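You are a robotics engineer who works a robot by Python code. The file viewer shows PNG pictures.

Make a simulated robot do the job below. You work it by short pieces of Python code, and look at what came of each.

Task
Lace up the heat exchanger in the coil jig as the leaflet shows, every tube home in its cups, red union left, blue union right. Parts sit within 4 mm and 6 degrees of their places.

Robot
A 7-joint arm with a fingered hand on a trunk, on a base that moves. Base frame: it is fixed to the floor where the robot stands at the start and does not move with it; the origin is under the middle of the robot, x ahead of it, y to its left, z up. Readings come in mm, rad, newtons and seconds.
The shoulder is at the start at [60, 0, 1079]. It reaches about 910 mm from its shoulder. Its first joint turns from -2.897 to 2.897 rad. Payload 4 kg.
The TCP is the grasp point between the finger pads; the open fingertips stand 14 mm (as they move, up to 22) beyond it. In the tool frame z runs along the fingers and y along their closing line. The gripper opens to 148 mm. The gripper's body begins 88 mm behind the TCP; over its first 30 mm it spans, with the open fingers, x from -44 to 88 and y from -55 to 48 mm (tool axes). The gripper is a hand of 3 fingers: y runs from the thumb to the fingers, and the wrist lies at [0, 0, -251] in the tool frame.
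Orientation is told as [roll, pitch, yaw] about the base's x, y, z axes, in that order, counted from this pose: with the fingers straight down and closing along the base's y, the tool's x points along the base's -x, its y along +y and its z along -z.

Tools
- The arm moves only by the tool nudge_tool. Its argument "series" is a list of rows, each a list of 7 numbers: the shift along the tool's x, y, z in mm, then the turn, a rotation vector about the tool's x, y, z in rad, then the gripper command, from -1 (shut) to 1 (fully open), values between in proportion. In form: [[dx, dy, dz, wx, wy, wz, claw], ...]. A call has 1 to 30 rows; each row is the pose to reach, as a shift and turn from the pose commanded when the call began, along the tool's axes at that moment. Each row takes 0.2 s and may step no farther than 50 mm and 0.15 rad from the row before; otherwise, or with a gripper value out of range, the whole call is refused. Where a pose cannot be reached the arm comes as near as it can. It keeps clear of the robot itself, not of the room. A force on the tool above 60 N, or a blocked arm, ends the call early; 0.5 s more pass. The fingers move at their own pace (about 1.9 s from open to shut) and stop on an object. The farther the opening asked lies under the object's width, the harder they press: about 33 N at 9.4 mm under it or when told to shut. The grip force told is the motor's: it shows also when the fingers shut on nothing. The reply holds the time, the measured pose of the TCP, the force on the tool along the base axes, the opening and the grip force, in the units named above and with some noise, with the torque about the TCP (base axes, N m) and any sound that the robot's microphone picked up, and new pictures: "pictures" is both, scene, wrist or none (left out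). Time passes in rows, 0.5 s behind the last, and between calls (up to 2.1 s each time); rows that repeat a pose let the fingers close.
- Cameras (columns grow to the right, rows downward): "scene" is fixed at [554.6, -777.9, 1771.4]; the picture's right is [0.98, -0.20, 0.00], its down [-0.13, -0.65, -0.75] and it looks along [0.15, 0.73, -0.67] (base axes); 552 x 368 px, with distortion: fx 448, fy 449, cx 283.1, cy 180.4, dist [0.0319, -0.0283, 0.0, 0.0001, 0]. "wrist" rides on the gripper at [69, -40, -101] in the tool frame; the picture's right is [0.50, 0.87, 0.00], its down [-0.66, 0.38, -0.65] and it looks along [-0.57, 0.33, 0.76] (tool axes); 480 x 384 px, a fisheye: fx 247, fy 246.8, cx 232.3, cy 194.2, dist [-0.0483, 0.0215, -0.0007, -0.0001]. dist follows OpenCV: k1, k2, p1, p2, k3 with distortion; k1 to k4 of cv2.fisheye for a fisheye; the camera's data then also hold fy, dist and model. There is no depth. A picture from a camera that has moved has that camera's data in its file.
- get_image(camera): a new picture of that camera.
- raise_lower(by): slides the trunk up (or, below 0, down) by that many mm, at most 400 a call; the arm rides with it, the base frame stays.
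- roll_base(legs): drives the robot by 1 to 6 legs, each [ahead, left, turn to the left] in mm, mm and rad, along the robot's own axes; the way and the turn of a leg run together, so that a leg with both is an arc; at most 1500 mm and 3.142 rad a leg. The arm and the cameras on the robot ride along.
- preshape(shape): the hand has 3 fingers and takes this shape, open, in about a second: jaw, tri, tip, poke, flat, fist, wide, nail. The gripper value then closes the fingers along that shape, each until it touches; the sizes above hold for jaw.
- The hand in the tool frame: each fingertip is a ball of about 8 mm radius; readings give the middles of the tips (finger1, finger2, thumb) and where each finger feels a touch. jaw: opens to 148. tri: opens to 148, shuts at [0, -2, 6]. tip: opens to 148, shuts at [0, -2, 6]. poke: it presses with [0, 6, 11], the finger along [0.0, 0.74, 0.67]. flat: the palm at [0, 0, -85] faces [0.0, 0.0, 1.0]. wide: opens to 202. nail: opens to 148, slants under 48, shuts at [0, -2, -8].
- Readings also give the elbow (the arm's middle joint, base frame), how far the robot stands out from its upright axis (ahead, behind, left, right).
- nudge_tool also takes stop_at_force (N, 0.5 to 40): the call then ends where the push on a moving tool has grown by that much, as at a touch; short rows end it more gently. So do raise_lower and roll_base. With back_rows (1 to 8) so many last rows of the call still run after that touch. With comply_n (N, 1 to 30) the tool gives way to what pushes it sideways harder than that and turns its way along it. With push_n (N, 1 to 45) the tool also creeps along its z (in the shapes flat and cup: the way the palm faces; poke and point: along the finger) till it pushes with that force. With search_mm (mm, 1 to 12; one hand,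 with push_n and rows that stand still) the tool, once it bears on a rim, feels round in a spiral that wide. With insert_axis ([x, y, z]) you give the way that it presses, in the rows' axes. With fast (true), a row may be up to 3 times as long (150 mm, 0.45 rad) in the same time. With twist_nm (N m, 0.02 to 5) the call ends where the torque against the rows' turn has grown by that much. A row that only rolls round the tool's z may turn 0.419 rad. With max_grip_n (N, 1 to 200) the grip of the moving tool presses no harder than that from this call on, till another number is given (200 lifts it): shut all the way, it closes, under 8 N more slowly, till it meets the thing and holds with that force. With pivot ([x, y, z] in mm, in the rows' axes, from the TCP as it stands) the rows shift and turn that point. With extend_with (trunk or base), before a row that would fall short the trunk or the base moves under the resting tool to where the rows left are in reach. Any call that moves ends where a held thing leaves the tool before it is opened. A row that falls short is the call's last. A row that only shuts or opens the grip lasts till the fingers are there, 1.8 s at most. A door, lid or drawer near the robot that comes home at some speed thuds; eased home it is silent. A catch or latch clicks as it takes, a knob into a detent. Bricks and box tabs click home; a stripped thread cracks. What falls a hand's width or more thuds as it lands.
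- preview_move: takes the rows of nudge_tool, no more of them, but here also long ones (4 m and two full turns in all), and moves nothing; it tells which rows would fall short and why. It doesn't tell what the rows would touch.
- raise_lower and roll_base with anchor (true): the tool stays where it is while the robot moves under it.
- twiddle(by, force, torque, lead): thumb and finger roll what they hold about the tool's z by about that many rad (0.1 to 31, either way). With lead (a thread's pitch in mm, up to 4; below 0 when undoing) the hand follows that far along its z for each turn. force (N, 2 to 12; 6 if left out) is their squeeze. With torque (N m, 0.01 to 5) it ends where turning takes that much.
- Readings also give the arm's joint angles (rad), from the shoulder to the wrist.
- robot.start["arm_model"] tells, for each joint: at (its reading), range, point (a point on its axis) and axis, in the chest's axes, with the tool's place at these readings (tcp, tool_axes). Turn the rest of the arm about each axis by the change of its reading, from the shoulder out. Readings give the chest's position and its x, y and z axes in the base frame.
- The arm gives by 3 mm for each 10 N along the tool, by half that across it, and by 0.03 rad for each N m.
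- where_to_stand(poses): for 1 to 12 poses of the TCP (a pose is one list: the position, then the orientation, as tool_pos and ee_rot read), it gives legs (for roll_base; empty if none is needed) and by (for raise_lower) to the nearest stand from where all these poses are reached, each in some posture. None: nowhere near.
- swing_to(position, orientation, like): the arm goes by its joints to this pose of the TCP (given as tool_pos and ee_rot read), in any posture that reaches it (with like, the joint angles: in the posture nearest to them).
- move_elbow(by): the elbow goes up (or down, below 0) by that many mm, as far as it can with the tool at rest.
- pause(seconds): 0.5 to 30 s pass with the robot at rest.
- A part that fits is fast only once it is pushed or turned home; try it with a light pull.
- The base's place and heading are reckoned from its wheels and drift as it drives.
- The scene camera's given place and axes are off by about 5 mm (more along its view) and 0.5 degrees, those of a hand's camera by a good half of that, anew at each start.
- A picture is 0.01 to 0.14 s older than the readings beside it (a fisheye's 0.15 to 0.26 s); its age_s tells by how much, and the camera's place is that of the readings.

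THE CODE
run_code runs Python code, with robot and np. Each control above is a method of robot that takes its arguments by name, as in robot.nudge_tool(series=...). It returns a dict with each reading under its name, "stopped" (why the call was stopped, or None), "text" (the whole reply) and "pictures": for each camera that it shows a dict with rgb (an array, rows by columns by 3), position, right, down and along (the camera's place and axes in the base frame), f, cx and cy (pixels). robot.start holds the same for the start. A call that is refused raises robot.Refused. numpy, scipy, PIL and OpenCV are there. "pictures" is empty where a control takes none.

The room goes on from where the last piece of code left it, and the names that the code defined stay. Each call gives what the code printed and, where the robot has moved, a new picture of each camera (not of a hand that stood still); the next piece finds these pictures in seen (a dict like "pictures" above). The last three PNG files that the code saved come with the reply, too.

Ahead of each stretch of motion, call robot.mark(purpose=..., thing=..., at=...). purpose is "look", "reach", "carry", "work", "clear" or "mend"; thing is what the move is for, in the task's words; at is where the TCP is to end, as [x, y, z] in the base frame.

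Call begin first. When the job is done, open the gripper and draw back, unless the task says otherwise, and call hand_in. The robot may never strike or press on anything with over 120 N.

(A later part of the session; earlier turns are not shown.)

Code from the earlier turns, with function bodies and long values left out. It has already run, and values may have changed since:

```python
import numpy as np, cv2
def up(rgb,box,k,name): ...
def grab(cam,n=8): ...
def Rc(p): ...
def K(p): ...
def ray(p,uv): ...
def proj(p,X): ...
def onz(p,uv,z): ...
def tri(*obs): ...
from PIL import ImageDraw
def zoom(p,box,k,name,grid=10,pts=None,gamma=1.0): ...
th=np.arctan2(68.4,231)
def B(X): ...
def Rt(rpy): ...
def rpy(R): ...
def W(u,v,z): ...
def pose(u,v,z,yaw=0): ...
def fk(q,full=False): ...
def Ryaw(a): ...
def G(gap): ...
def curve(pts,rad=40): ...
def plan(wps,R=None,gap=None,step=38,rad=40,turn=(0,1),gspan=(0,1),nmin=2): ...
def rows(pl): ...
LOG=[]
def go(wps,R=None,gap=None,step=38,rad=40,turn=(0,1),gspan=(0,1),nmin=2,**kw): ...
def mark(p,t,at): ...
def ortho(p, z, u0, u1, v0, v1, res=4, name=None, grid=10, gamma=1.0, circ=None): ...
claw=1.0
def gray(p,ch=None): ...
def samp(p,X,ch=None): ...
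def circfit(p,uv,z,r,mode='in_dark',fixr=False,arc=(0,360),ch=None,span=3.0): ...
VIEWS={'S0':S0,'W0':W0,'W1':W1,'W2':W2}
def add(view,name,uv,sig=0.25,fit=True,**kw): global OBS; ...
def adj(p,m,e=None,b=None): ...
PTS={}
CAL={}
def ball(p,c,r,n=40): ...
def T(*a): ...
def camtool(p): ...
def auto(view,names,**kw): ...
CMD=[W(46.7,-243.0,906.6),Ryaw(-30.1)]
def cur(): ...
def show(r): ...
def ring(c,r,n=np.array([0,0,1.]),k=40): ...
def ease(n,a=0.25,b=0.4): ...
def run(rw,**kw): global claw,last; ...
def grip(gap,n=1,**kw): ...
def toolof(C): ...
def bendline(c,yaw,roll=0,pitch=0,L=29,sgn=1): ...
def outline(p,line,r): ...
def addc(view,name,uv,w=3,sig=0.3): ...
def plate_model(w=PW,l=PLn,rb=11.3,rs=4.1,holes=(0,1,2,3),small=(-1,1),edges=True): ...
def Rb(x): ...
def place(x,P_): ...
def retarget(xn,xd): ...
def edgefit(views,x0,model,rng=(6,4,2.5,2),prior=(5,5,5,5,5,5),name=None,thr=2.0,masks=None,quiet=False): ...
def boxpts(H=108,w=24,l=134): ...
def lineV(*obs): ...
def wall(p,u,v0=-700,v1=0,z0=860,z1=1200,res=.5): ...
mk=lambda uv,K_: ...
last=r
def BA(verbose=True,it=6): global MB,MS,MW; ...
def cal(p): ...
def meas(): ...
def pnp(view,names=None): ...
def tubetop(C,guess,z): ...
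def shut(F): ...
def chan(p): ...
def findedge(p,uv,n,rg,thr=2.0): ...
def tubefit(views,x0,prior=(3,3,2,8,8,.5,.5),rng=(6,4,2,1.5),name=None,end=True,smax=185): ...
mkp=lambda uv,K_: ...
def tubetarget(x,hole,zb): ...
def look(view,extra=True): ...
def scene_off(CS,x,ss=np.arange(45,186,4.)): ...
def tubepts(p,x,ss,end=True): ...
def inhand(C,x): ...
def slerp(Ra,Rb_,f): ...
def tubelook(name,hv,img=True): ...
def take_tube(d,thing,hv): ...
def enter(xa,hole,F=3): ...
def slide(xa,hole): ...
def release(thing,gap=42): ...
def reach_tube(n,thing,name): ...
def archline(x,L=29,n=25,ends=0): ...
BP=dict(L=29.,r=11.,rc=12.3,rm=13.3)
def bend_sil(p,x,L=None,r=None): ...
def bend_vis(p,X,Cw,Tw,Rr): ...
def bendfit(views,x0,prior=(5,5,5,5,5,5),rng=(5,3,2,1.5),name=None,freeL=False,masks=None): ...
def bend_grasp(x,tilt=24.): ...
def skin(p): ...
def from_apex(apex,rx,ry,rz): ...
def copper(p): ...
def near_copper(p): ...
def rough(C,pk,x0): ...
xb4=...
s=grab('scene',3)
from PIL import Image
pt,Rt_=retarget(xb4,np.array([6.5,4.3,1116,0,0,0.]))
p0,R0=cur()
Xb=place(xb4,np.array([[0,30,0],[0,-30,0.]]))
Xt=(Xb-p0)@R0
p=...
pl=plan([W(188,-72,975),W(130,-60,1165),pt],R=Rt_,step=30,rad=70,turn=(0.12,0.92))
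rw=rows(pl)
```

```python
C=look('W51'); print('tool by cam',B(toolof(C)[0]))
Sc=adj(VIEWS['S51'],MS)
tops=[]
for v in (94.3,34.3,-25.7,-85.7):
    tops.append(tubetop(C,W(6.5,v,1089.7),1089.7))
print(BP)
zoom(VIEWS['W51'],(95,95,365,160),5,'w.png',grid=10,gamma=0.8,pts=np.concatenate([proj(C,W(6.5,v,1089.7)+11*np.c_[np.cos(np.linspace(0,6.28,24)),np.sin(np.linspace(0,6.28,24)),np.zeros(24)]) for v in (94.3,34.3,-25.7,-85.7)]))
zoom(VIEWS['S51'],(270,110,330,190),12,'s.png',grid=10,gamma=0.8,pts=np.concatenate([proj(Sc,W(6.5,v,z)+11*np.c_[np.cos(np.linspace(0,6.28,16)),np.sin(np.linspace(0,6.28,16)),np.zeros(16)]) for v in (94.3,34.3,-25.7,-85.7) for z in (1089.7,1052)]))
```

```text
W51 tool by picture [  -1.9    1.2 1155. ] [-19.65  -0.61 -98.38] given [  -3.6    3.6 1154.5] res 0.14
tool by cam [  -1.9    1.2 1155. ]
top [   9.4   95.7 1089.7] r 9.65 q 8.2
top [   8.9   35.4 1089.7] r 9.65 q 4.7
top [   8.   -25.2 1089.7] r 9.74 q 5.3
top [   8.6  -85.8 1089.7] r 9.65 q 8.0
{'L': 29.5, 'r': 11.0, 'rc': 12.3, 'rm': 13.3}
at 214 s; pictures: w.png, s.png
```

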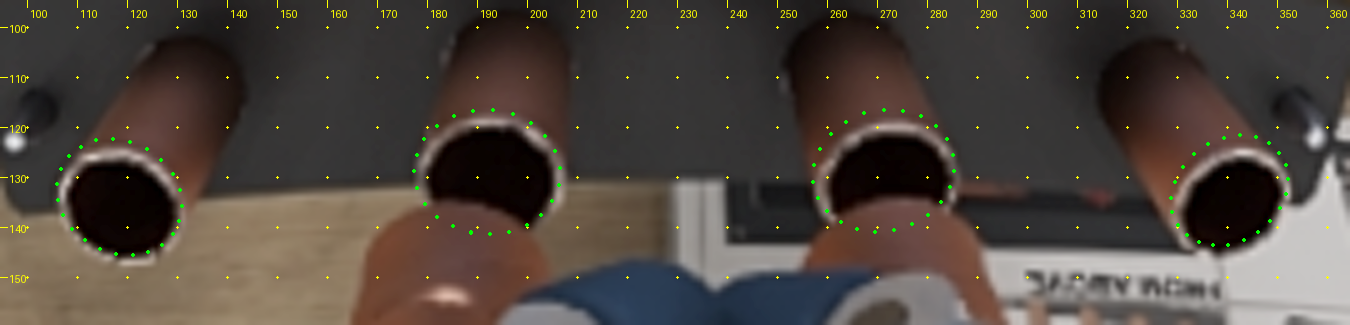

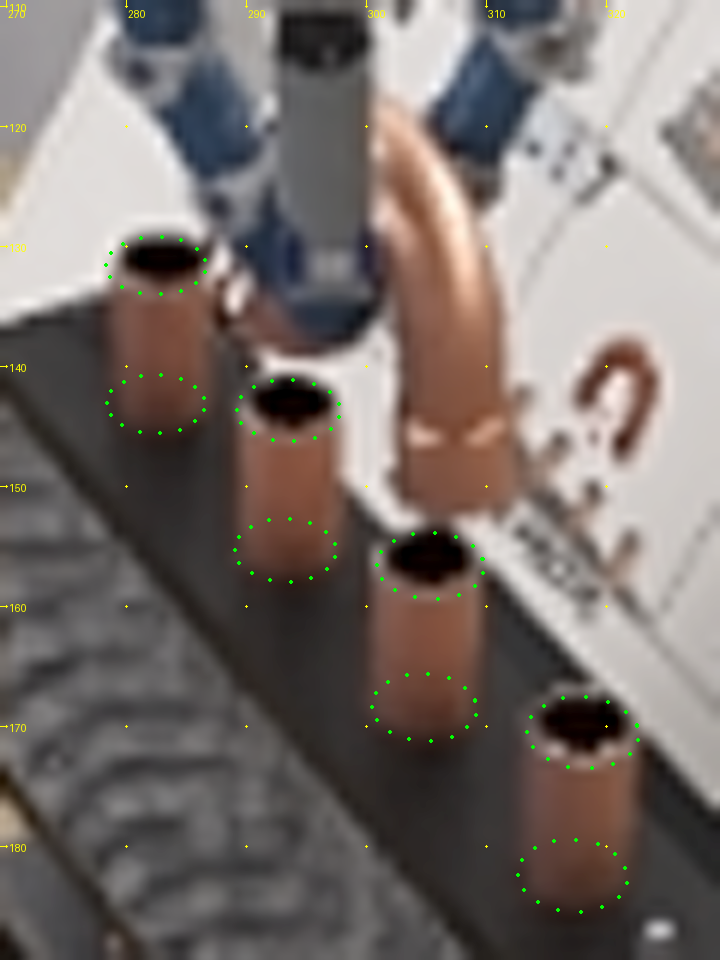

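```python
print({k:B(v).round(1) for k,v in PTS.items()})
# prediction of bend pose from the tool
p0=W(196.2,-51.3,901)
x0=np.array([6.5,4.3,1115,0,0,0.])
xb5=bendfit([C,Sc],x0,prior=(5,5,5,8,8,8),rng=(5,3,2,1.5),name=['w.png','s.png'],masks=[near_copper(C),None])
```

```text
{'c1': array([  46.5, -240.5,  909. ]), 'c2': array([  46.1, -300.4,  909.3]), 'c3': array([  45.9, -380.4,  909.1]), 'c4': array([  45.6, -440.2,  909.3]), 'colR': array([   6.3, -117.4,  916.1]), 'f1': array([ 203.7, -143.5,  927. ]), 'f2': array([ 206.1, -203.5,  926.9]), 'f3': array([ 207.8, -263.6,  927.7]), 'f4': array([ 210.1, -323.4,  927.3]), 'fL': array([ 202.3, -111.6,  927.3]), 'fR': array([ 211. , -355.3,  927.4]), 'hFL': array([   9.5, -198.4,  828.6]), 'hFR': array([   8.7, -482. ,  828.8]), 'jBR': array([  48.4, -142.9,  829.1]), 'jFL': array([-34.3, 151.7, 827.9]), 'jFR': array([ -35.1, -142.3,  828.8]), 'rodL': array([   5.5,  123.9, 1063.4]), 'rodR': array([   6.9, -117. , 1062.2]), 'tBR': array([  9.8, 217.4, 828.3]), 'tFR': array([-34.3, 217.4, 828.2]), 'hBLtop': array([  70.2, -206.1,  893.2]), 'hFLtop': array([  19.7, -208.5,  893.1]), 'colL': array([  7.6, 126.2, 915.2]), 'k3': array([  6.5, -25.3, 909.3]), 'k4': array([  6.9, -84.9, 909.5]), 'knot1': array([-132.2, -101.8,  817.5]), 'knot2': array([-88.6, 237.6, 816.3]), 'pL': array([-90.9,  68.5, 829.4]), 'pR': array([ -92.3, -174.8,  829.3]), 'lBL': array([-26. ,  64. , 827.5]), 'lBR': array([-26.1, -55.9, 826.9]), 'lFL': array([-40.2,  64.2, 827.5]), 'lFR': array([-40.5, -55.5, 827.4]), 'p1': array([-91. ,  36.6, 828.9]), 'p3': array([-91.6, -82.7, 829.5]), 'p4': array([ -92.1, -141.8,  830.2]), 'qR': array([ 286.1, -442.2,  829.5]), 'g1': array([ 131.1, -194.1,  927.1]), 'qL': array([ 286. , -197.4,  828.8]), 'leafTR':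 array([ 267.4,   16.2, 1083.7]), 'H1': array([   6.7,   94.1, 1052.6]), 'H4': array([   7. ,  -85.6, 1051.9]), 'T1': array([ -11.6,  244.9, 1027.1]), 'T2': array([ -11.3,  305.1, 1027.1]), 'T3': array([ -11.2,  365.4, 1027.1]), 'T4': array([ -10.9,  425.7, 1027.1]), 'jBL': array([ 50.2, 151.6, 826. ]), 'tFL': array([-35.3, 458.4, 816.9])}
bend [   9.54    1.72 1114.51   -0.75   -2.47    0.11   29.5    11.  ] n [48, 93] med 0.38 sd [0.27 0.18 0.42 0.61 0.71 0.43]
at 214 s; pictures: w.png, s.png
```

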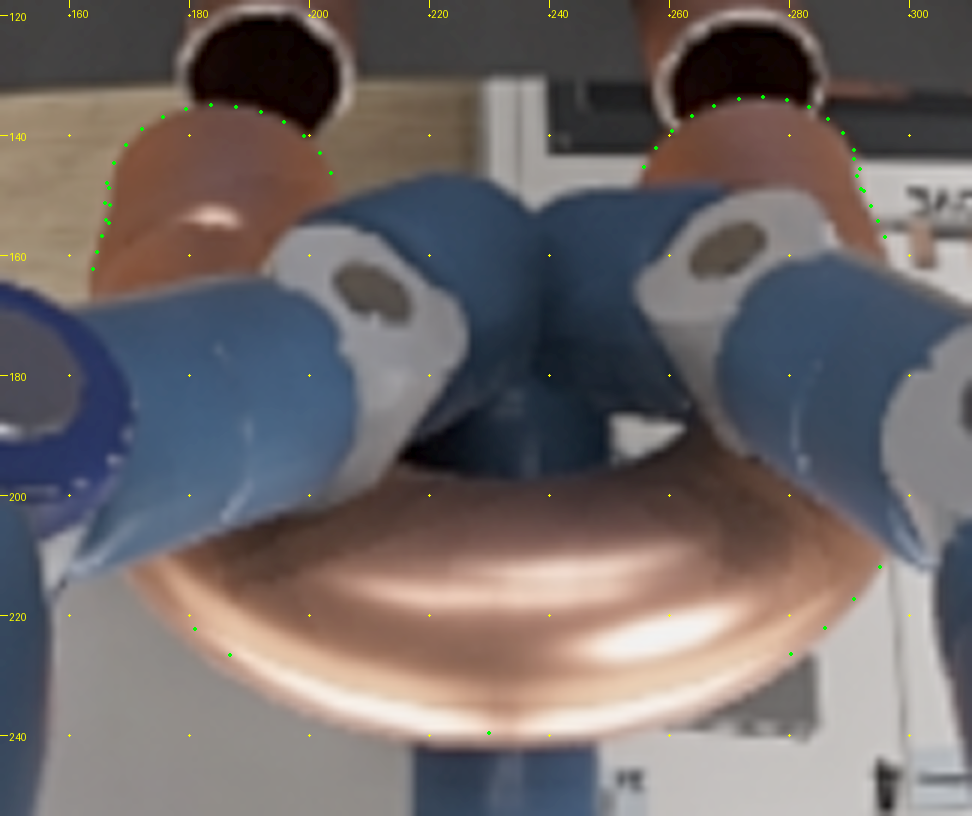

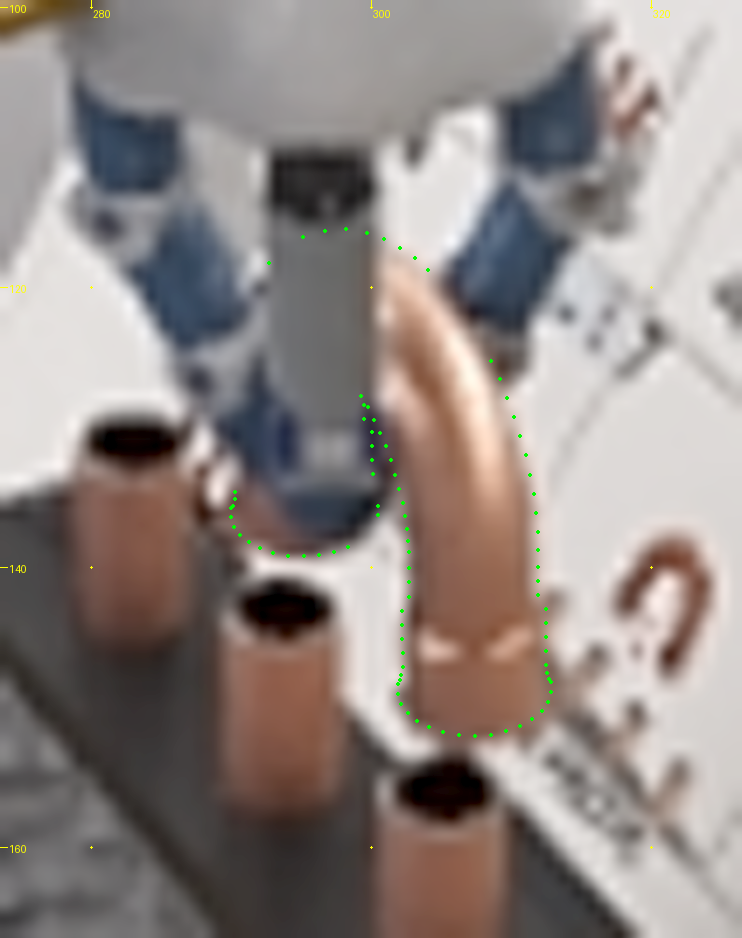

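```python
CAL['W51']=C; CAL['S51']=Sc
TT=[]
for v,arc in ((94.3,(0,360)),(34.3,(80,280)),(-25.7,(60,270)),(-85.7,(0,360))):
    g=W(8,v,1090.5)
    uv,rr,q=circfit(C,proj(C,g),1090.5,9.68,'in_dark',fixr=True,arc=arc,span=2)
    us,r2,q2=circfit(Sc,proj(Sc,g),1090.5,9.3,'in_dark',span=2)
    X,e=T(('W51',uv),('S51',us)); TT.append(X); print(X,e,round(q,1),round(q2,1),round(r2,1), B(onz(C,uv,1090.5)))
# silhouettes of tubes and the cup in the scene picture
def silx(p,X,r):
    uv=proj(p,X); n=np.array([[1.,0]]); px=r*p['f']/((X-p['position'])@p['along'])
    a,_=findedge(p,np.array([uv-[px,0]]),n,1.5); b,_=findedge(p,np.array([uv+[px,0]]),n,1.5); return ((a[0,0]+b[0,0])/2-uv[0]),(b[0,0]-a[0,0])/2/px*r
for v in (94.3,34.3,-25.7,-85.7): print(v,np.round([silx(Sc,W(6.5,v,z),11) for z in (1085,1080,1075,1070,1065)],2).tolist())
print(np.round([silx(Sc,place(xb5,np.array([0,-30,z])),12.3) for z in (2,5,8,11,14,22,26)],2).tolist())
```

```text
[   9.3   95.6 1089.9] [0.1, 0.0] 8.2 8.5 9.8 [   9.    95.2 1090.5]
[   8.3   35.1 1091. ] [0.0, 0.0] 7.0 8.5 9.0 [   8.6   35.2 1090.5]
[   7.   -25.  1091.5] [0.0, 0.0] 7.4 7.7 9.1 [   7.5  -25.1 1090.5]
[   7.6  -85.  1091.4] [0.0, 0.0] 7.9 7.4 8.6 [   8.2  -85.4 1090.5]
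94.3 [[0.44, 11.83], [0.25, 14.98], [0.5, 11.67], [0.38, 11.33], [0.56, 11.5]]
34.3 [[0.25, 10.68], [0.06, 10.52], [0.06, 10.52], [0.56, 11.48], [0.44, 11.49]]
-25.7 [[-0.25, 11.0], [-0.12, 11.31], [-0.12, 11.31], [-0.06, 11.47], [0.0, 11.31]]
-85.7 [[0.25, 10.4], [-0.06, 11.75], [-0.19, 11.75], [0.19, 12.35], [0.12, 11.6]]
[[0.62, 13.51], [0.56, 13.36], [0.12, 12.6], [0.19, 12.45], [0.25, 12.3], [-0.25, 10.51], [-0.25, 10.81]]
at 214 s; pictures: none, as the robot has not moved
```

```python
pt,Rt_=retarget(xb5,np.array([7.3,5.0,1096.5,0,0,-0.7]))
print(B(pt))
mid=(CMD[0]+pt)/2; mid[:2]=CMD[0][:2]*.2+pt[:2]*.8
pl=plan([mid,pt],R=Rt_,step=7,rad=5,nmin=4); rw=rows(pl)
r=run(rw+[rw[-1]])
VIEWS['W52']=grab('wrist',6); VIEWS['S52']=grab('scene',8)
C=look('W52'); Sc=adj(VIEWS['S52'],MS)
xb6=bendfit([C,Sc],np.array([7.3,5.0,1096.5,0,0,-0.7]),prior=(3,3,3,4,4,4),rng=(3,2,1.5),name=['w.png','s.png'],masks=[near_copper(C),None])
for v in (94.3,-85.7): tubetop(C,W(8,v,1091),1091)
zoom(VIEWS['W52'],(140,80,330,200),6,'w.png',grid=10,gamma=0.8)
zoom(VIEWS['S52'],(275,120,325,180),16,'s.png',grid=10,gamma=0.8)
```

```text
[  -2.8    4.8 1138.7]
t 214.7 stop None | uvz [  -4.5    5.5 1136.6] | cam [  -4.1    5.7 1137.4] [-22.11  -0.43 -98.72] | cmd [  -2.8    4.8 1138.7] [-21.87  -0.2  -98.95]
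    F(uvz) [ 0.1 -0.4 -1. ] M [-0.01  0.   -0.02] gap 4.5 grip 19.9
    fingertips: [[2.9, 5.8, 5.0], [-8.0, 4.1, -0.8], [0.3, -3.4, 3.8]]
    touch: [-, -, [-7.6, -14.1, -16.3]]
    joint angles: [0.339, -0.054, 0.337, 2.058, 0.093, 1.098, -1.107]
    trunk travel left (down, up): [-588.0, 2.0]
W52 tool by picture [  -2.7    5.6 1138.3] [-22.04  -0.41 -98.8 ] given [  -4.1    5.7 1137.4] res 0.15
bend [   7.6     6.51 1096.2     2.99   -1.7     0.61   29.5    11.  ] n [52, 93] med 0.36 sd [0.24 0.17 0.42 0.59 0.6  0.38]
top [   8.3   95.1 1091. ] r 9.62 q 8.8
top [   7.3  -84.8 1091. ] r 9.62 q 8.5
at 215 s; pictures: scene, wrist, w.png, s.png
```

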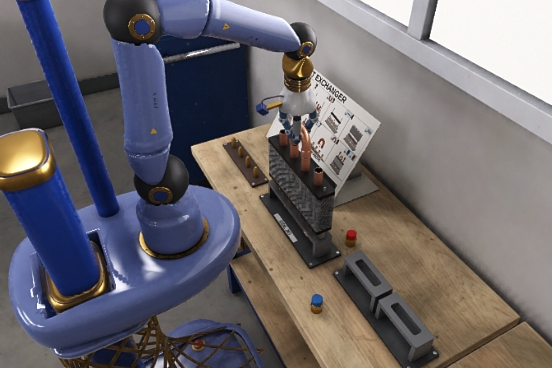

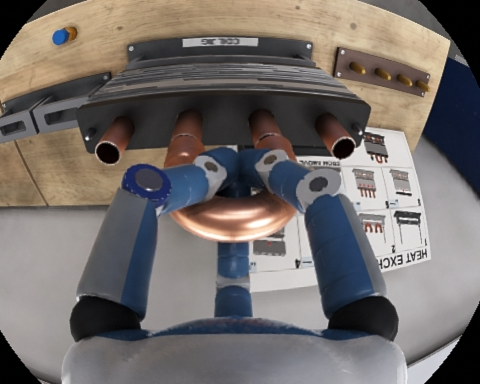

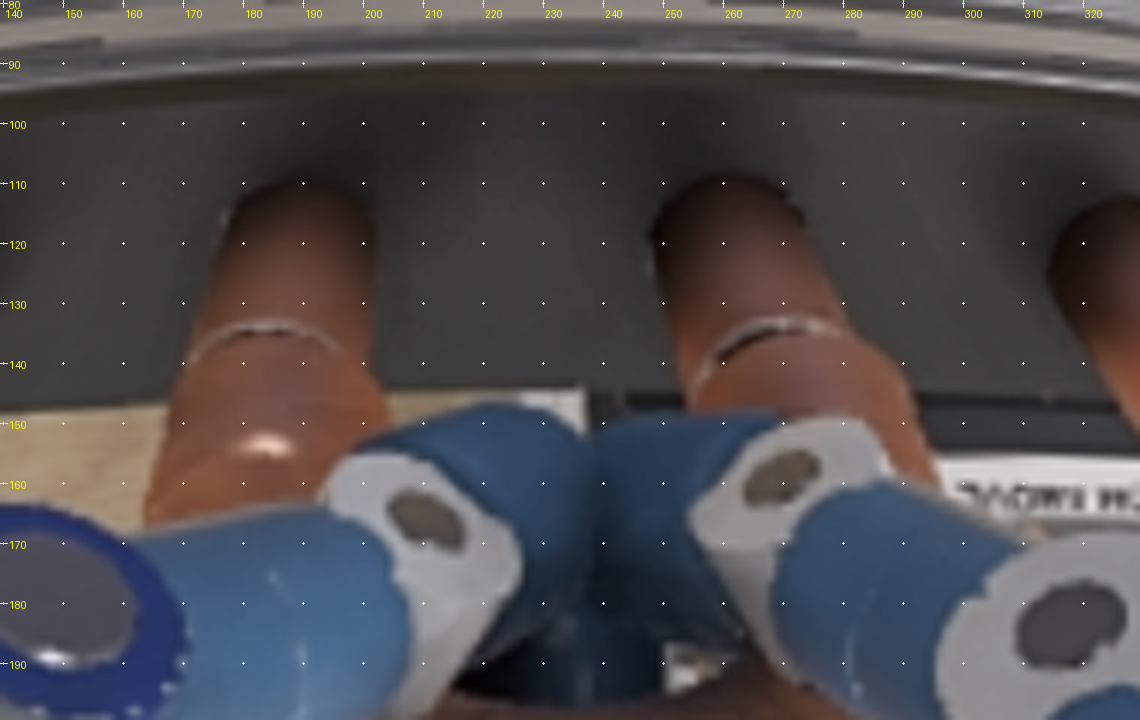

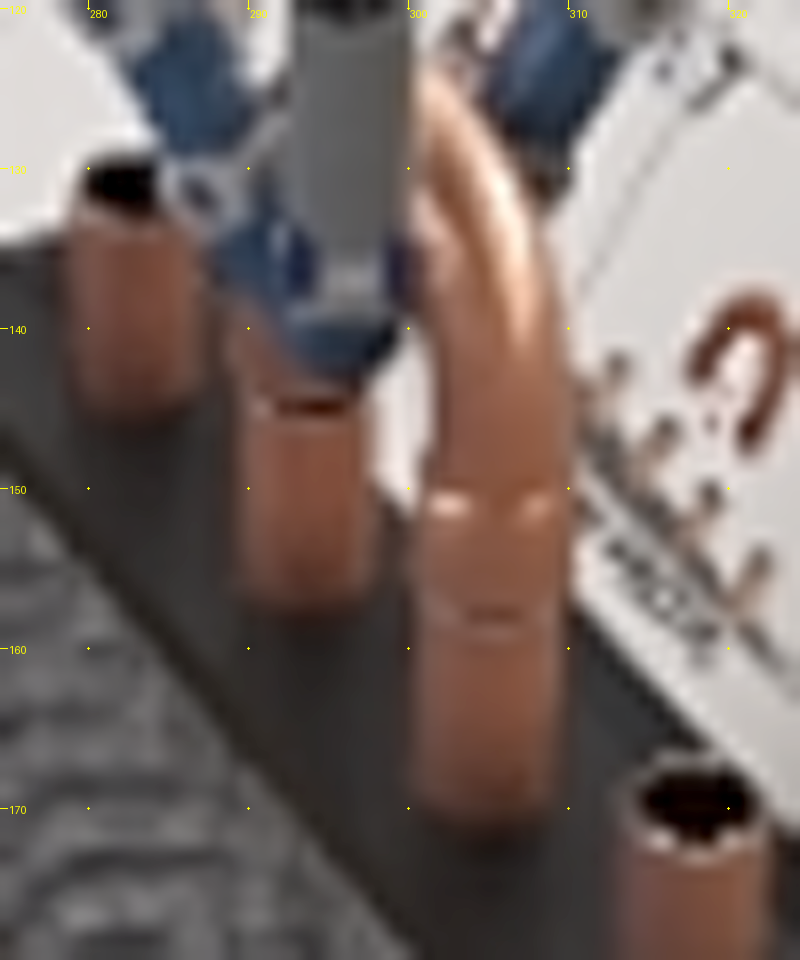

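```python
xn=np.array([8.2,6.5,1096.4,1.2,-0.8,0.0])
pt,Rt_=retarget(xn,np.array([7.7,5.0,1094.5,0,0,-0.7]))
p0,R0=cur()
pl=[(pt,Rt_,claw)]+[(pt-[0,0,d],Rt_,claw) for d in (2,5,8,12,16,20,22)]
r=run(rows(pl),stop_at_force=4)
VIEWS['W53']=grab('wrist',6); VIEWS['S53']=grab('scene',8)
zoom(VIEWS['W53'],(110,80,360,260),4,'w.png',grid=10,gamma=0.8)
zoom(VIEWS['S53'],(275,120,325,180),16,'s.png',grid=10,gamma=0.8)
```

```text
t 216.7 stop None | uvz [  -4.3    3.7 1114.3] | cam [  -2.3    5.1 1113.8] [ -1.23   0.31 -17.18] | cmd [  -2.8    4.3 1115. ] [ -1.38   0.43 -17.21]
    F(uvz) [-0.1 -0.4  0. ] M [0.03 0.   0.02] gap 4.5 grip 19.8
    fingertips: [[2.9, 5.8, 5.0], [-8.0, 4.1, -0.8], [0.3, -3.4, 3.8]]
    joint angles: [0.332, -0.021, 0.344, 2.098, 0.063, 1.031, -1.063]
    trunk travel left (down, up): [-588.0, 2.0]
at 217 s; pictures: scene, wrist, w.png, s.png
```

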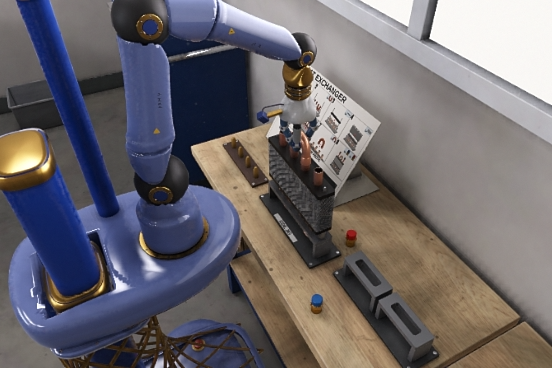

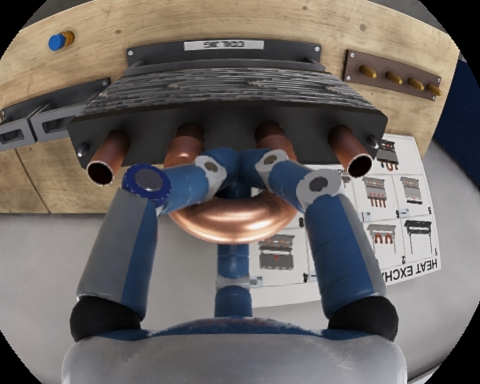

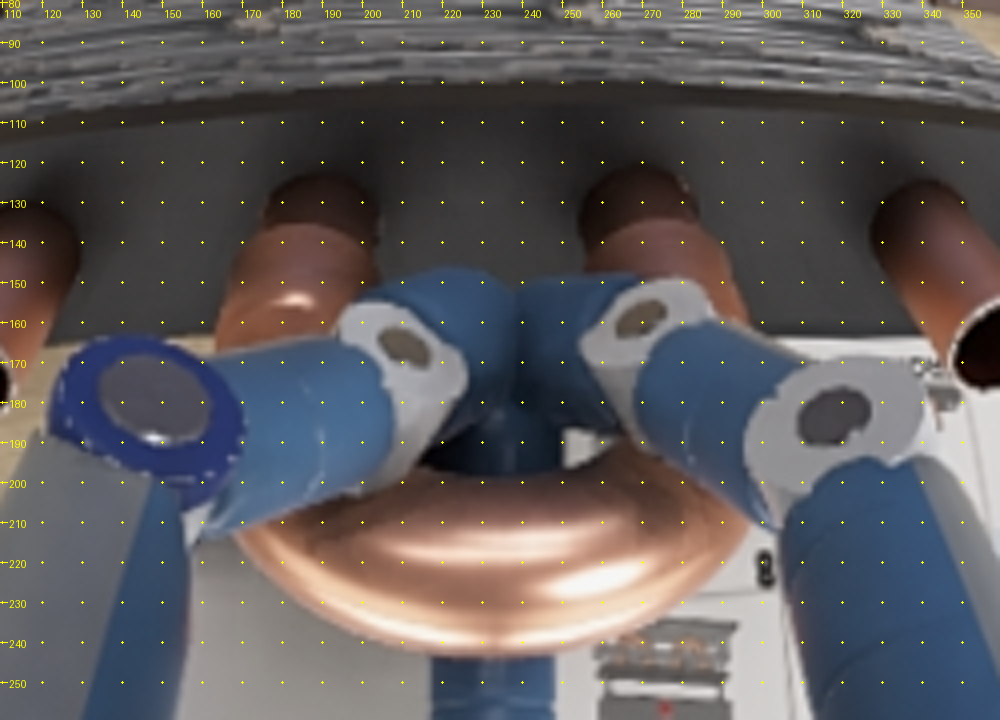

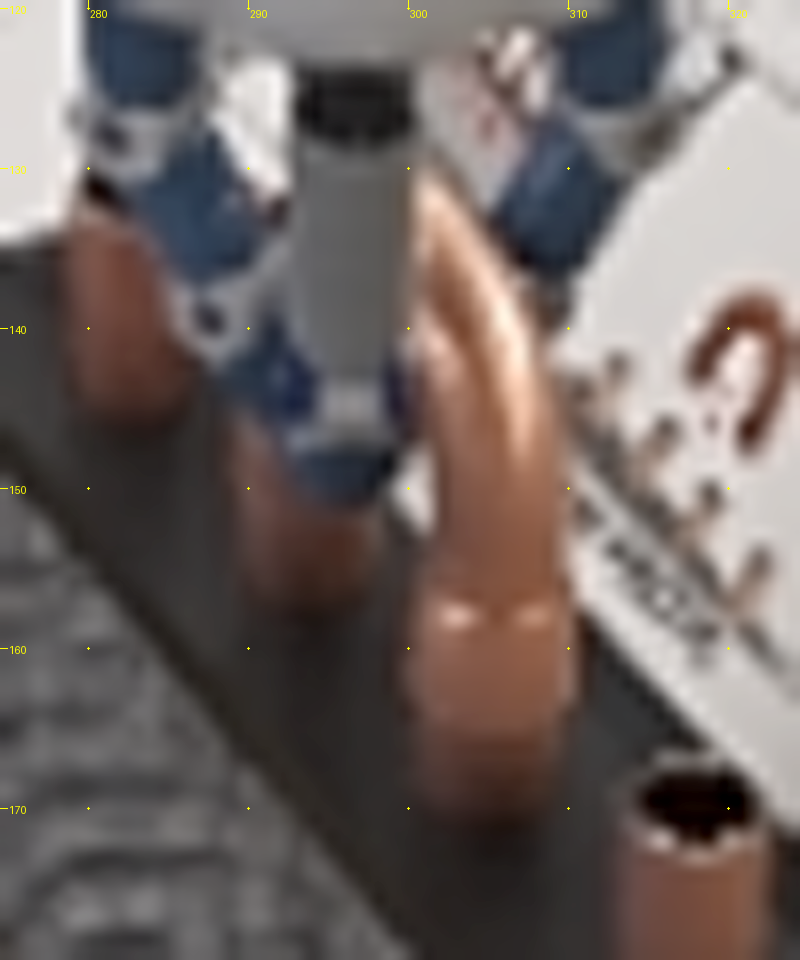

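```python
C=look('W53'); Sc=adj(VIEWS['S53'],MS)
xb7=bendfit([C,Sc],np.array([7.7,5.0,1074,0,0,-0.7]),prior=(3,3,3,3,3,3),rng=(3,2,1.5),name=['w.png','s.png'],masks=[near_copper(C),None])
print(last['text'])
for r in LOG[-40:]:
    print(round(r['time'],1) if 'time' in r else '', r['stopped'], B(np.array(r['tool_pos'])), np.round(r.get('force',r.get('ee_force',[0,0,0])),1), r.get('sound'))
print(last.keys())
```

```text
W53 tool by picture [  -2.5    4.2 1114.4] [ -1.16   0.33 -17.37] given [  -2.3    5.1 1113.8] res 0.45
bend [   6.53    4.2  1074.55    1.86    0.64    0.11   29.5    11.  ] n [48, 90] med 0.28 sd [0.24 0.16 0.41 0.64 0.65 0.39]
t: 216.7
tool_pos: [766.8, 79.6, 1114.3]
ee_rot: [0.058, -0.004, -0.236]
wrist_force: [0.0, -0.4, 0.0]
moment: [0.03, 0.01, 0.02]
finger_gap: 4.5
grip_force: 19.8
shape: jaw
fingertips: [[2.9, 5.8, 5.0], [-8.0, 4.1, -0.8], [0.3, -3.4, 3.8]]
joint angles: [0.332, -0.021, 0.344, 2.098, 0.063, 1.031, -1.063]
elbow: [475.0, -23.1, 1494.1]
joints allow a turn about the tool's z of: [4.014, -1.92]
trunk travel left (down, up): [-588.0, 2.0]
robot x, y, heading: [393.4, -53.3, 0.291]
stands out: [455.0, 343.0, 330.0, 302.0]
chest position: [389.9, -51.7, 1152.4]
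chest axes: [[0.9581, 0.2863, 0.0], [-0.2863, 0.9581, -0.0001], [-0.0001, 0.0001, 1.0]]
 None [  -9.7    7.3 1055.2] [0 0 0] None
 None [ -13.9  244.1 1045.1] [0 0 0] None
 None [ -11.1  246.8 1016.8] [0 0 0] None
 None [ -11.5  246.7 1016.4] [0 0 0] None
 None [ -11.4  246.7 1016.4] [0 0 0] None
 None [ -10.7  245.3 1186.4] [0 0 0] None
 None [   6.1  -87.  1248.1] [0 0 0] None
 stopped in row 7: the force on the tool changed by as much as was asked; the commanded pose now lies on the row's line, as far along as the tool got [   5.2  -88.3 1238.2] [0 0 0] None
 None [   6.1  -87.9 1241.7] [0 0 0] None
 None [   8.8  -88.7 1207.5] [0 0 0] None
 stopped in row 14: the force on the tool changed by as much as was asked; the commanded pose now lies on the row's line, as far along as the tool got [   5.8  -87.7 1079. ] [0 0 0] None
 None [   5.6  -87.2 1078.1] [0 0 0] None
 None [   5.4  -87.  1078.1] [0 0 0] None
 None [ -12.7  304.7 1018. ] [0 0 0] None
 None [ -13.3  305.2 1017.9] [0 0 0] None
 None [   7.8  -26.3 1244.4] [0 0 0] None
 None [   1.2  -31.5 1208.4] [0 0 0] None
 stopped in row 15: the force on the tool changed by as much as was asked; the commanded pose now lies on the row's line, as far along as the tool got [   5.4  -30.3 1079. ] [0 0 0] None
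 None [   5.4  -30.2 1078.8] [0 0 0] None
 None [ -13.9  365.5 1018. ] [0 0 0] None
 None [ -13.9  363.5 1018.2] [0 0 0] None
 None [   6.6   33.8 1245.5] [0 0 0] None
 None [   4.5   31.5 1207.7] [0 0 0] None
 stopped in row 14: the force on the tool changed by as much as was asked; the commanded pose now lies on the row's line, as far along as the tool got [   4.    32.7 1079.4] [0 0 0] None
 None [   4.4   30.8 1079.2] [0 0 0] None
 None [ -12.1  424.8 1018.8] [0 0 0] None
 None [ -12.   424.8 1018.4] [0 0 0] None
 None [   7.3   91.4 1245.7] [0 0 0] None
 None [   5.6   98.5 1207.8] [0 0 0] None
 stopped in row 15: the force on the tool changed by as much as was asked; the commanded pose now lies on the row's line, as far along as the tool got [   3.7   94.  1080.2] [0 0 0] None
 None [   4.1   95.1 1079.1] [0 0 0] None
 None [190.7 -66.  918.3] [0 0 0] None
 None [193.3 -48.8 876.2] [0 0 0] None
 None [193.3 -48.9 876.1] [0 0 0] None
 None [193.4 -48.9 876. ] [0 0 0] None
 None [193.4 -48.9 876. ] [0 0 0] None
 None [193.6 -51.5 898.1] [0 0 0] None
 None [  -3.6    0.9 1155.9] [0 0 0] None
 None [  -4.5    5.5 1136.6] [0 0 0] None
 None [  -4.3    3.7 1114.3] [0 0 0] None
dict_keys(['stopped', 'text', 't', 'tool_pos', 'ee_rot', 'wrist_force', 'moment', 'finger_gap', 'grip_force', 'shape', 'fingertips', 'joint angles', 'elbow', "joints allow a turn about the tool's z of", 'trunk travel left (down, up)', 'robot x, y, heading', 'stands out', 'chest position', 'chest axes', 'pictures'])
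at 217 s; pictures: w.png, s.png
```

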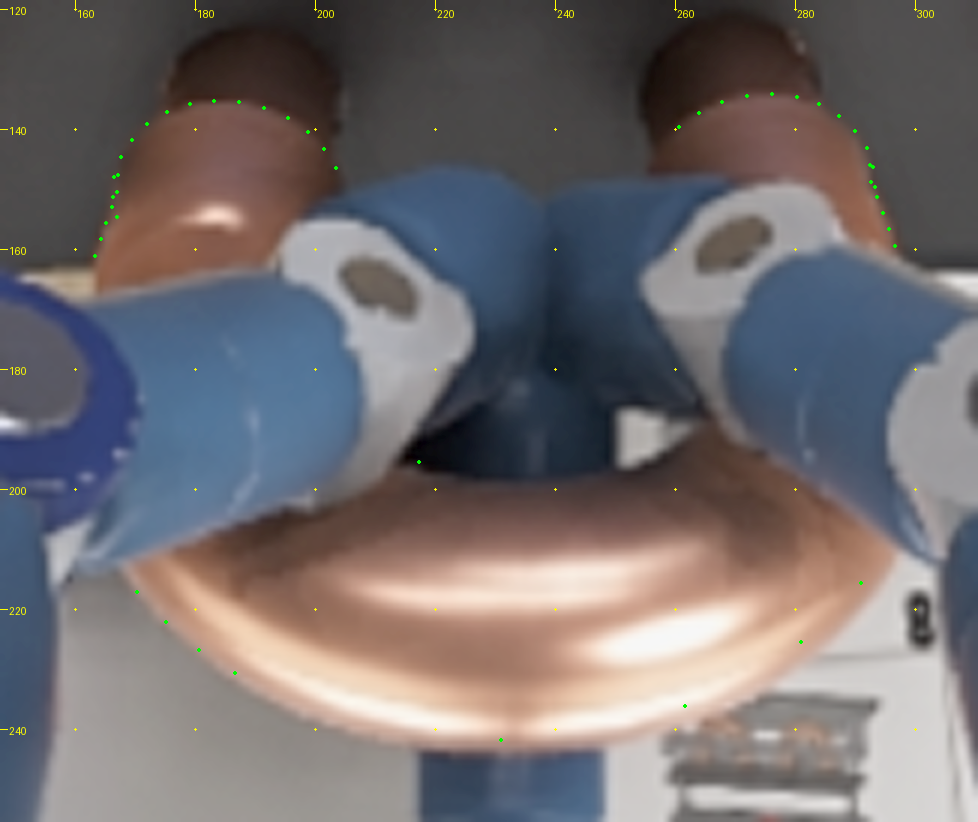

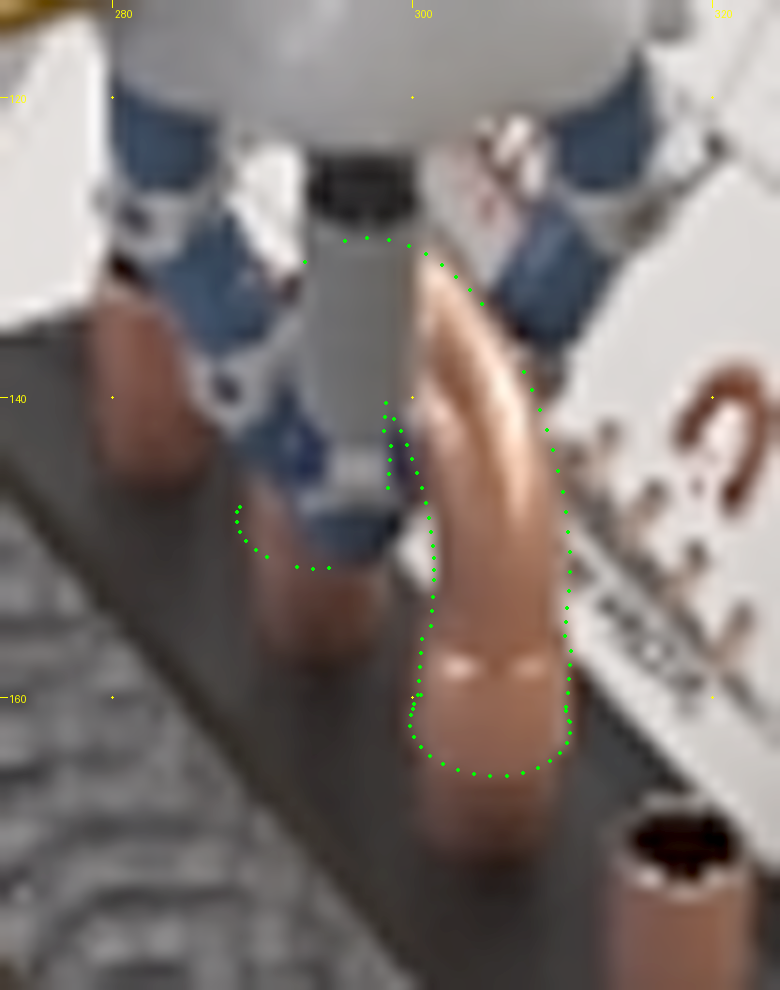

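```python
mark('clear','top bend',W(3,4.3,1166))
p0,R0=cur()
grip(54,max_grip_n=40)
Rz=Ryaw(-30)
pl=plan([W(0,4.3,1140),W(4.3,4.3,1168)],R=Rz,step=16,rad=10,nmin=4)
r=run(rows(pl),pictures='both')
VIEWS['W54']=grab('wrist',6); VIEWS['S54']=grab('scene',8)
C=look('W54'); Sc=adj(VIEWS['S54'],MS)
xb8=bendfit([C,Sc],np.array([7,4.6,1074,0,0,-0.3]),prior=(3,3,3,3,3,3),rng=(3,2,1.5),name=['w.png','s.png'],masks=[near_copper(C),None])
```

```text
t 217.8 stop None | uvz [  -4.3    3.7 1114.3] | cam [  -2.3    5.1 1113.8] [  0.15  -0.11 -16.47] | cmd [  -2.8    4.3 1115. ] [  0.     0.   -16.49]
    F(uvz) [ 0.1 -1.  -0.1] M [ 0.   -0.02 -0.02] gap 53.8 grip 0.2
    mean force: [0.03, -0.16, -0.12]
    fingertips: [[30.4, 16.9, 5.6], [-30.1, 16.5, 6.5], [0.7, -35.3, 6.0]]
    joint angles: [0.332, -0.021, 0.344, 2.098, 0.063, 1.031, -1.063]
    trunk travel left (down, up): [-588.0, 2.0]
t 219.3 stop None | uvz [   3.4    5.1 1168.2] | cam [   2.6    5.7 1168.1] [ -0.09   0.27 -30.05] | cmd [   4.3    4.3 1168. ] [  0.   0. -30.]
    F(uvz) [0.2 0.1 0.6] M [ 0.01 -0.   -0.01] gap 54.2 grip 0.0
    fingertips: [[30.9, 17.3, 5.4], [-30.4, 18.2, 6.0], [0.7, -35.3, 6.0]]
    joint angles: [0.33, -0.054, 0.344, 1.958, 0.058, 1.199, -0.817]
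    trunk travel left (down, up): [-588.0, 2.0]
W54 tool by picture [   4.7    4.1 1166.6] [ -0.08   0.22 -30.16] given [   2.6    5.7 1168.1] res 0.28
bend [   7.07    4.33 1073.81    1.65   -0.61   -0.56   29.5    11.  ] n [85, 109] med 0.34 sd [0.26 0.18 0.58 0.62 0.39 0.34]
at 219 s; pictures: scene, wrist, w.png, s.png
```

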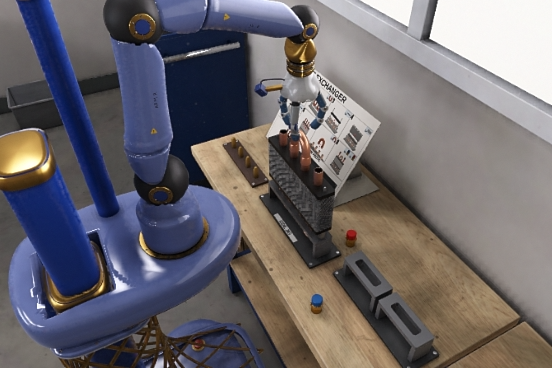

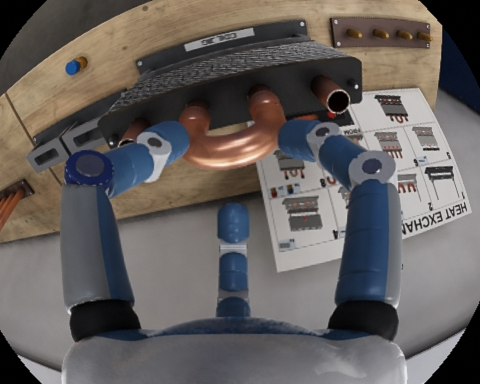

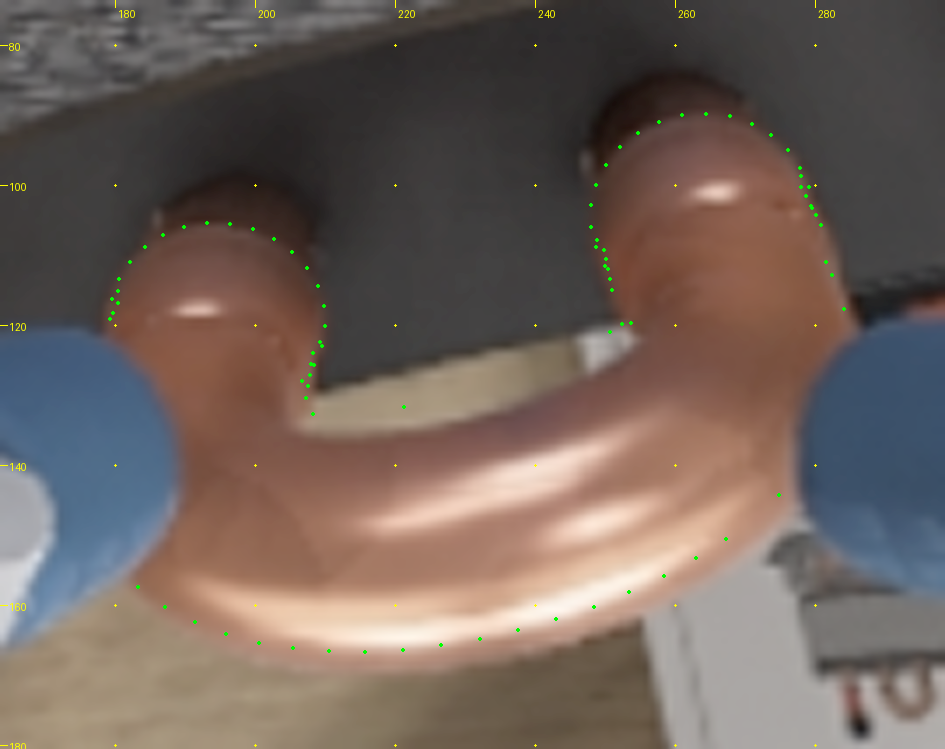

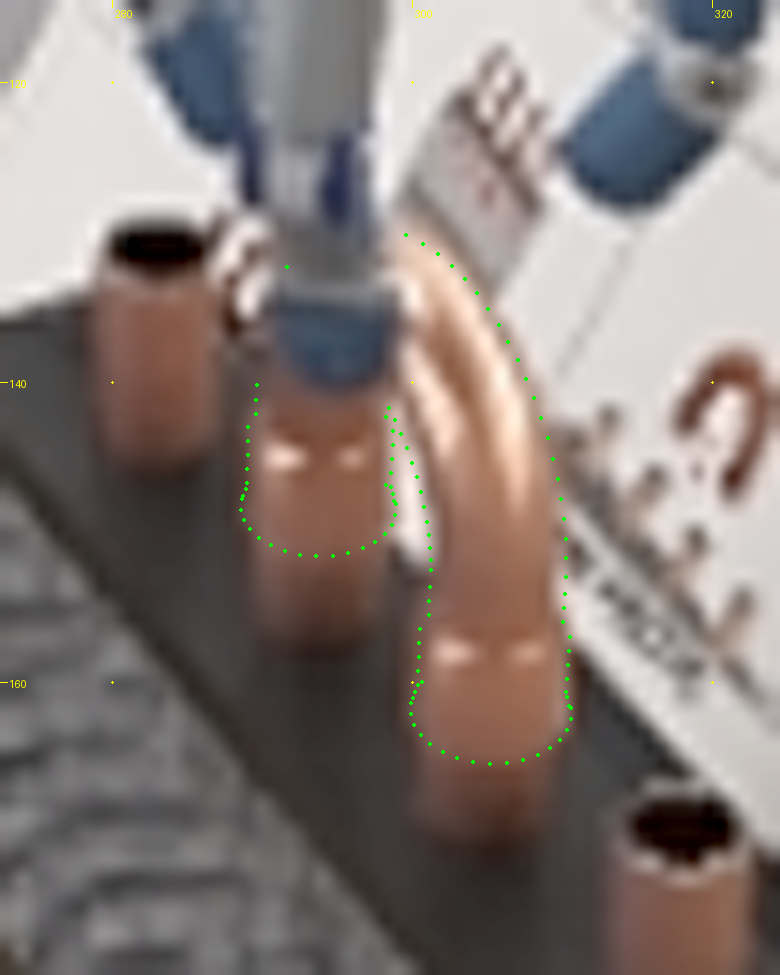

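```python
R0=np.diag([-1.,1,-1])
print(np.degrees(rpy(CMD[1])),np.degrees(last['ee_rot']))
# which globals do my helpers use?
import types
used=set()
for k_,f_ in list(globals().items()):
    if isinstance(f_,types.FunctionType) and f_.__globals__ is globals():
        st=[f_.__code__]
        while st:
            c_=st.pop(); used|={n_ for n_ in c_.co_names if n_ in globals() and not callable(globals()[n_]) and not isinstance(globals()[n_],types.ModuleType)}; st+=[x_ for x_ in c_.co_consts if isinstance(x_,types.CodeType)]
print(sorted(used))
```

```text
[  3.00628514  -0.1231071  -26.9111956 ] [  2.92208476  -0.05729578 -26.92901637]
['AX', 'BP', 'CAL', 'CMD', 'CW', 'EV', 'EXTRA', 'FE', 'LOG', 'LOOSE', 'MB', 'MS', 'MW', 'O', 'OBS', 'PH', 'PM', 'PS', 'PT', 'PTS', 'R0', 'RW', 'TA', 'TL', 'U', 'V', 'VIEWS', 'Z', 'am', 'c_', 'claw', 'last', 'q0', 'r_', 'robot', 'th']
at 219 s; pictures: none, as the robot has not moved
```

```python
mark('work','top bend',W(4.5,4.4,1156))
Rz=Ryaw(-30)
pl=plan([W(4.5,4.4,1166)],R=Rz,gap=3,nmin=4)
r=run(rows(pl),max_grip_n=40,pictures='none')
pl=[(W(4.5,4.4,z),Rz,claw) for z in (1163,1160.5,1158.5,1157,1155.5,1154,1152.5,1151,1149.5)]
r=run(rows(pl),stop_at_force=11)
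VIEWS['W55']=grab('wrist',6); VIEWS['S55']=grab('scene',8)
C=look('W55'); Sc=adj(VIEWS['S55'],MS)
xb9=bendfit([C,Sc],np.array([7,4.6,1074,0,0,-0.3]),prior=(3,3,3,3,3,3),rng=(3,2,1.5),name=['w.png','s.png'],masks=[near_copper(C),None])
```

```text
t 220.5 stop None | uvz [   2.5    4.1 1165.9] | cam [   4.4    4.9 1165.5] [ -0.26   0.18 -30.13] | cmd [   4.5    4.4 1166. ] [  0.   0. -30.]
    F(uvz) [ 0.3  0.7 -0.7] M [-0.01  0.    0.01] gap 9.1 grip 1.7
    fingertips: [[11.0, 5.8, 6.0], [-11.9, 6.9, 6.4], [0.4, -12.0, 6.1]]
    joint angles: [0.307, -0.023, 0.354, 1.936, 0.007, 1.23, -0.998]
    trunk travel left (down, up): [-588.0, 2.0]
t 222.0 stop stopped in row 5: the force on the tool changed by as much as was asked; the commanded pose now lies on the row's line, as far along as the tool got | uvz [   4.3    4.  1162. ] | cam [   4.5    6.7 1162.3] [ -0.07   0.02 -30.19] | cmd [   4.5    4.4 1162.4] [  0.   0. -30.]
    F(uvz) [-0.1 -1.1  5.3] M [ 0.03 -0.05 -0.01] gap 2.3 grip 0.1
    fingertips: [[9.0, 4.5, 6.3], [-7.9, 3.9, 6.9], [0.4, -8.7, 6.3]]
    touch: [-, [-5.9, 3.7, 13.6], -]
    joint angles: [0.304, -0.021, 0.353, 1.941, 0.005, 1.22, -0.995]
    trunk travel left (down, up): [-588.0, 2.0]
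    stopped in row 5: the force on the tool changed by as much as was asked; the commanded pose now lies on the row's line, as far along as the tool got
W55 tool by picture [   5.4    4.8 1161.5] [ -0.12  -0.08 -30.25] given [   4.5    6.7 1162.3] res 0.24
bend [   6.34    4.86 1073.86   -0.06    1.92   -0.66   29.5    11.  ] n [96, 111] med 0.39 sd [0.24 0.18 0.56 0.52 0.33 0.31]
at 222 s; pictures: scene, wrist, w.png, s.png
```

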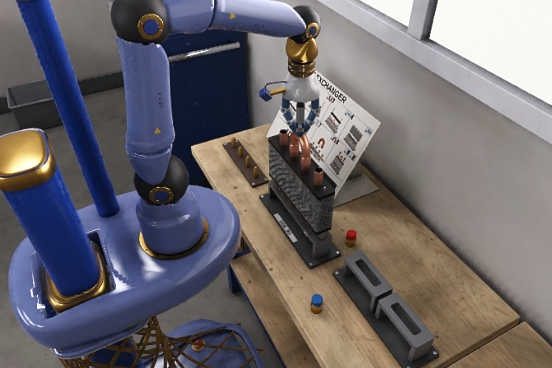

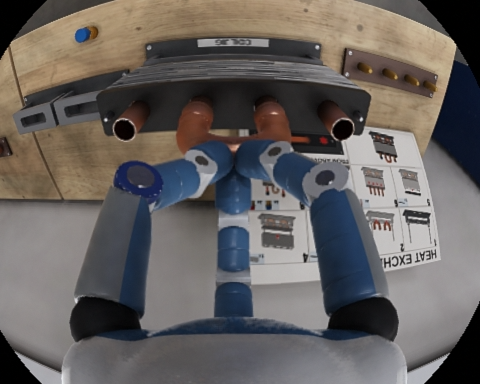

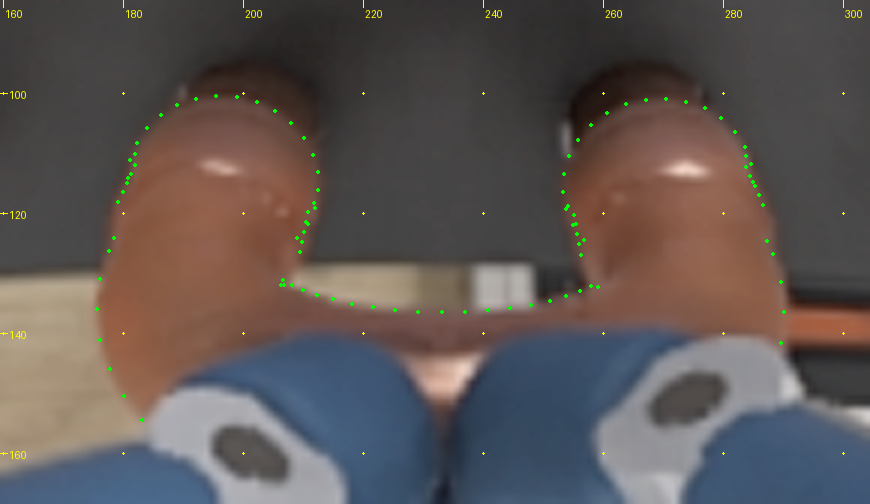

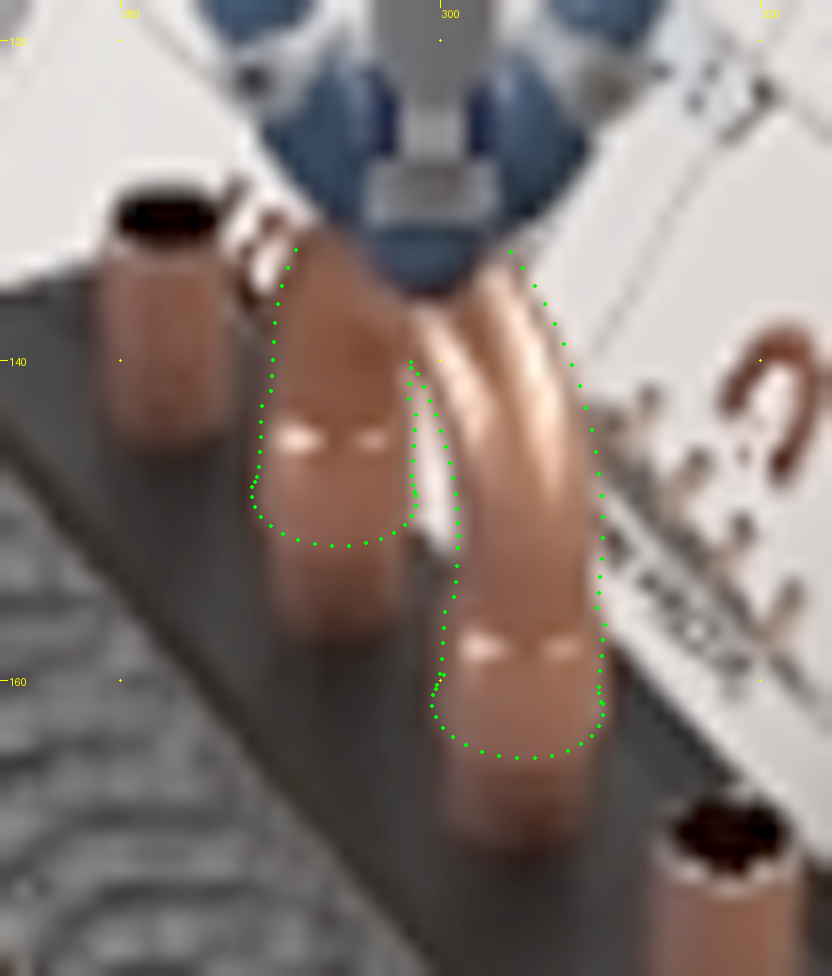

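```python
print(list(VIEWS.keys())); print(list(CAL.keys()))
def getcam(n):
    if n in CAL: return CAL[n]
    p_=VIEWS[n]
    return cal(p_) if n[0]=='W' else adj(p_,MS)
def sheet(X,names,fn,half=32,k=5,R=38):
    ims=[]
    for n in names:
        c=getcam(n); d=X-c['position']
        if d@c['along']<0.3*np.linalg.norm(d): continue
        uv=proj(c,X); h,w_=c['rgb'].shape[:2]
        if not(5<uv[0]<w_-5 and 5<uv[1]<min(h-5,330)): continue
        if n[0]=='W' and np.hypot(uv[0]-232,uv[1]-194)>255: continue
        hh=int(R*c['f']/np.linalg.norm(d))+2
        im=np.pad(c['rgb'],((150,150),(150,150),(0,0)))[int(uv[1])+150-hh:int(uv[1])+150+hh,int(uv[0])+150-hh:int(uv[0])+150+hh]
        I=Image.fromarray((255*(cv2.resize(im,(220,220),interpolation=cv2.INTER_CUBIC)/255.)**0.8).astype(np.uint8)); ImageDraw.Draw(I).text((3,3),f'{n} d{np.linalg.norm(d):.0f}',fill=(255,255,0)); ims.append(np.array(I))
    ims=ims[:36]
    while len(ims)%6: ims.append(np.zeros((220,220,3),np.uint8))
    Image.fromarray(np.vstack([np.hstack(ims[i:i+6]) for i in range(0,len(ims),6)])).save(fn)
wn=[n for n in VIEWS if n[0]=='W']
sheet(W(97,-131,845),wn+['S55'],'a.png'); sheet(W(-88,-260,845),wn+['S55'],'b.png')
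```

```text
['S0', 'W0', 'W1', 'W2', 'W3', 'W4', 'W5', 'W6', 'W7', 'W8', 'W9', 'S9', 'W10', 'W11', 'S11', 'W12', 'W14', 'S14', 'W17', 'S17', 'W18', 'W21', 'W24', 'W27', 'W28', 'W30', 'S30', 'W31', 'W32', 'W33', 'W34', 'W35', 'W36', 'W38', 'W39', 'W40', 'W41', 'W42', 'W43', 'W44', 'W45', 'W46', 'S47', 'W48', 'W51', 'S51', 'W52', 'S52', 'W53', 'S53', 'W54', 'S54', 'W55', 'S55']
['S0', 'W0', 'W1', 'W2', 'W3', 'W4', 'W5', 'W6', 'S9', 'W7', 'W8', 'W9', 'W10', 'S11', 'W11', 'S14', 'W14', 'S17', 'W17', 'W21', 'S30', 'W27', 'W28', 'W30', 'W51', 'S51']
at 222 s; pictures: a.png, b.png
```

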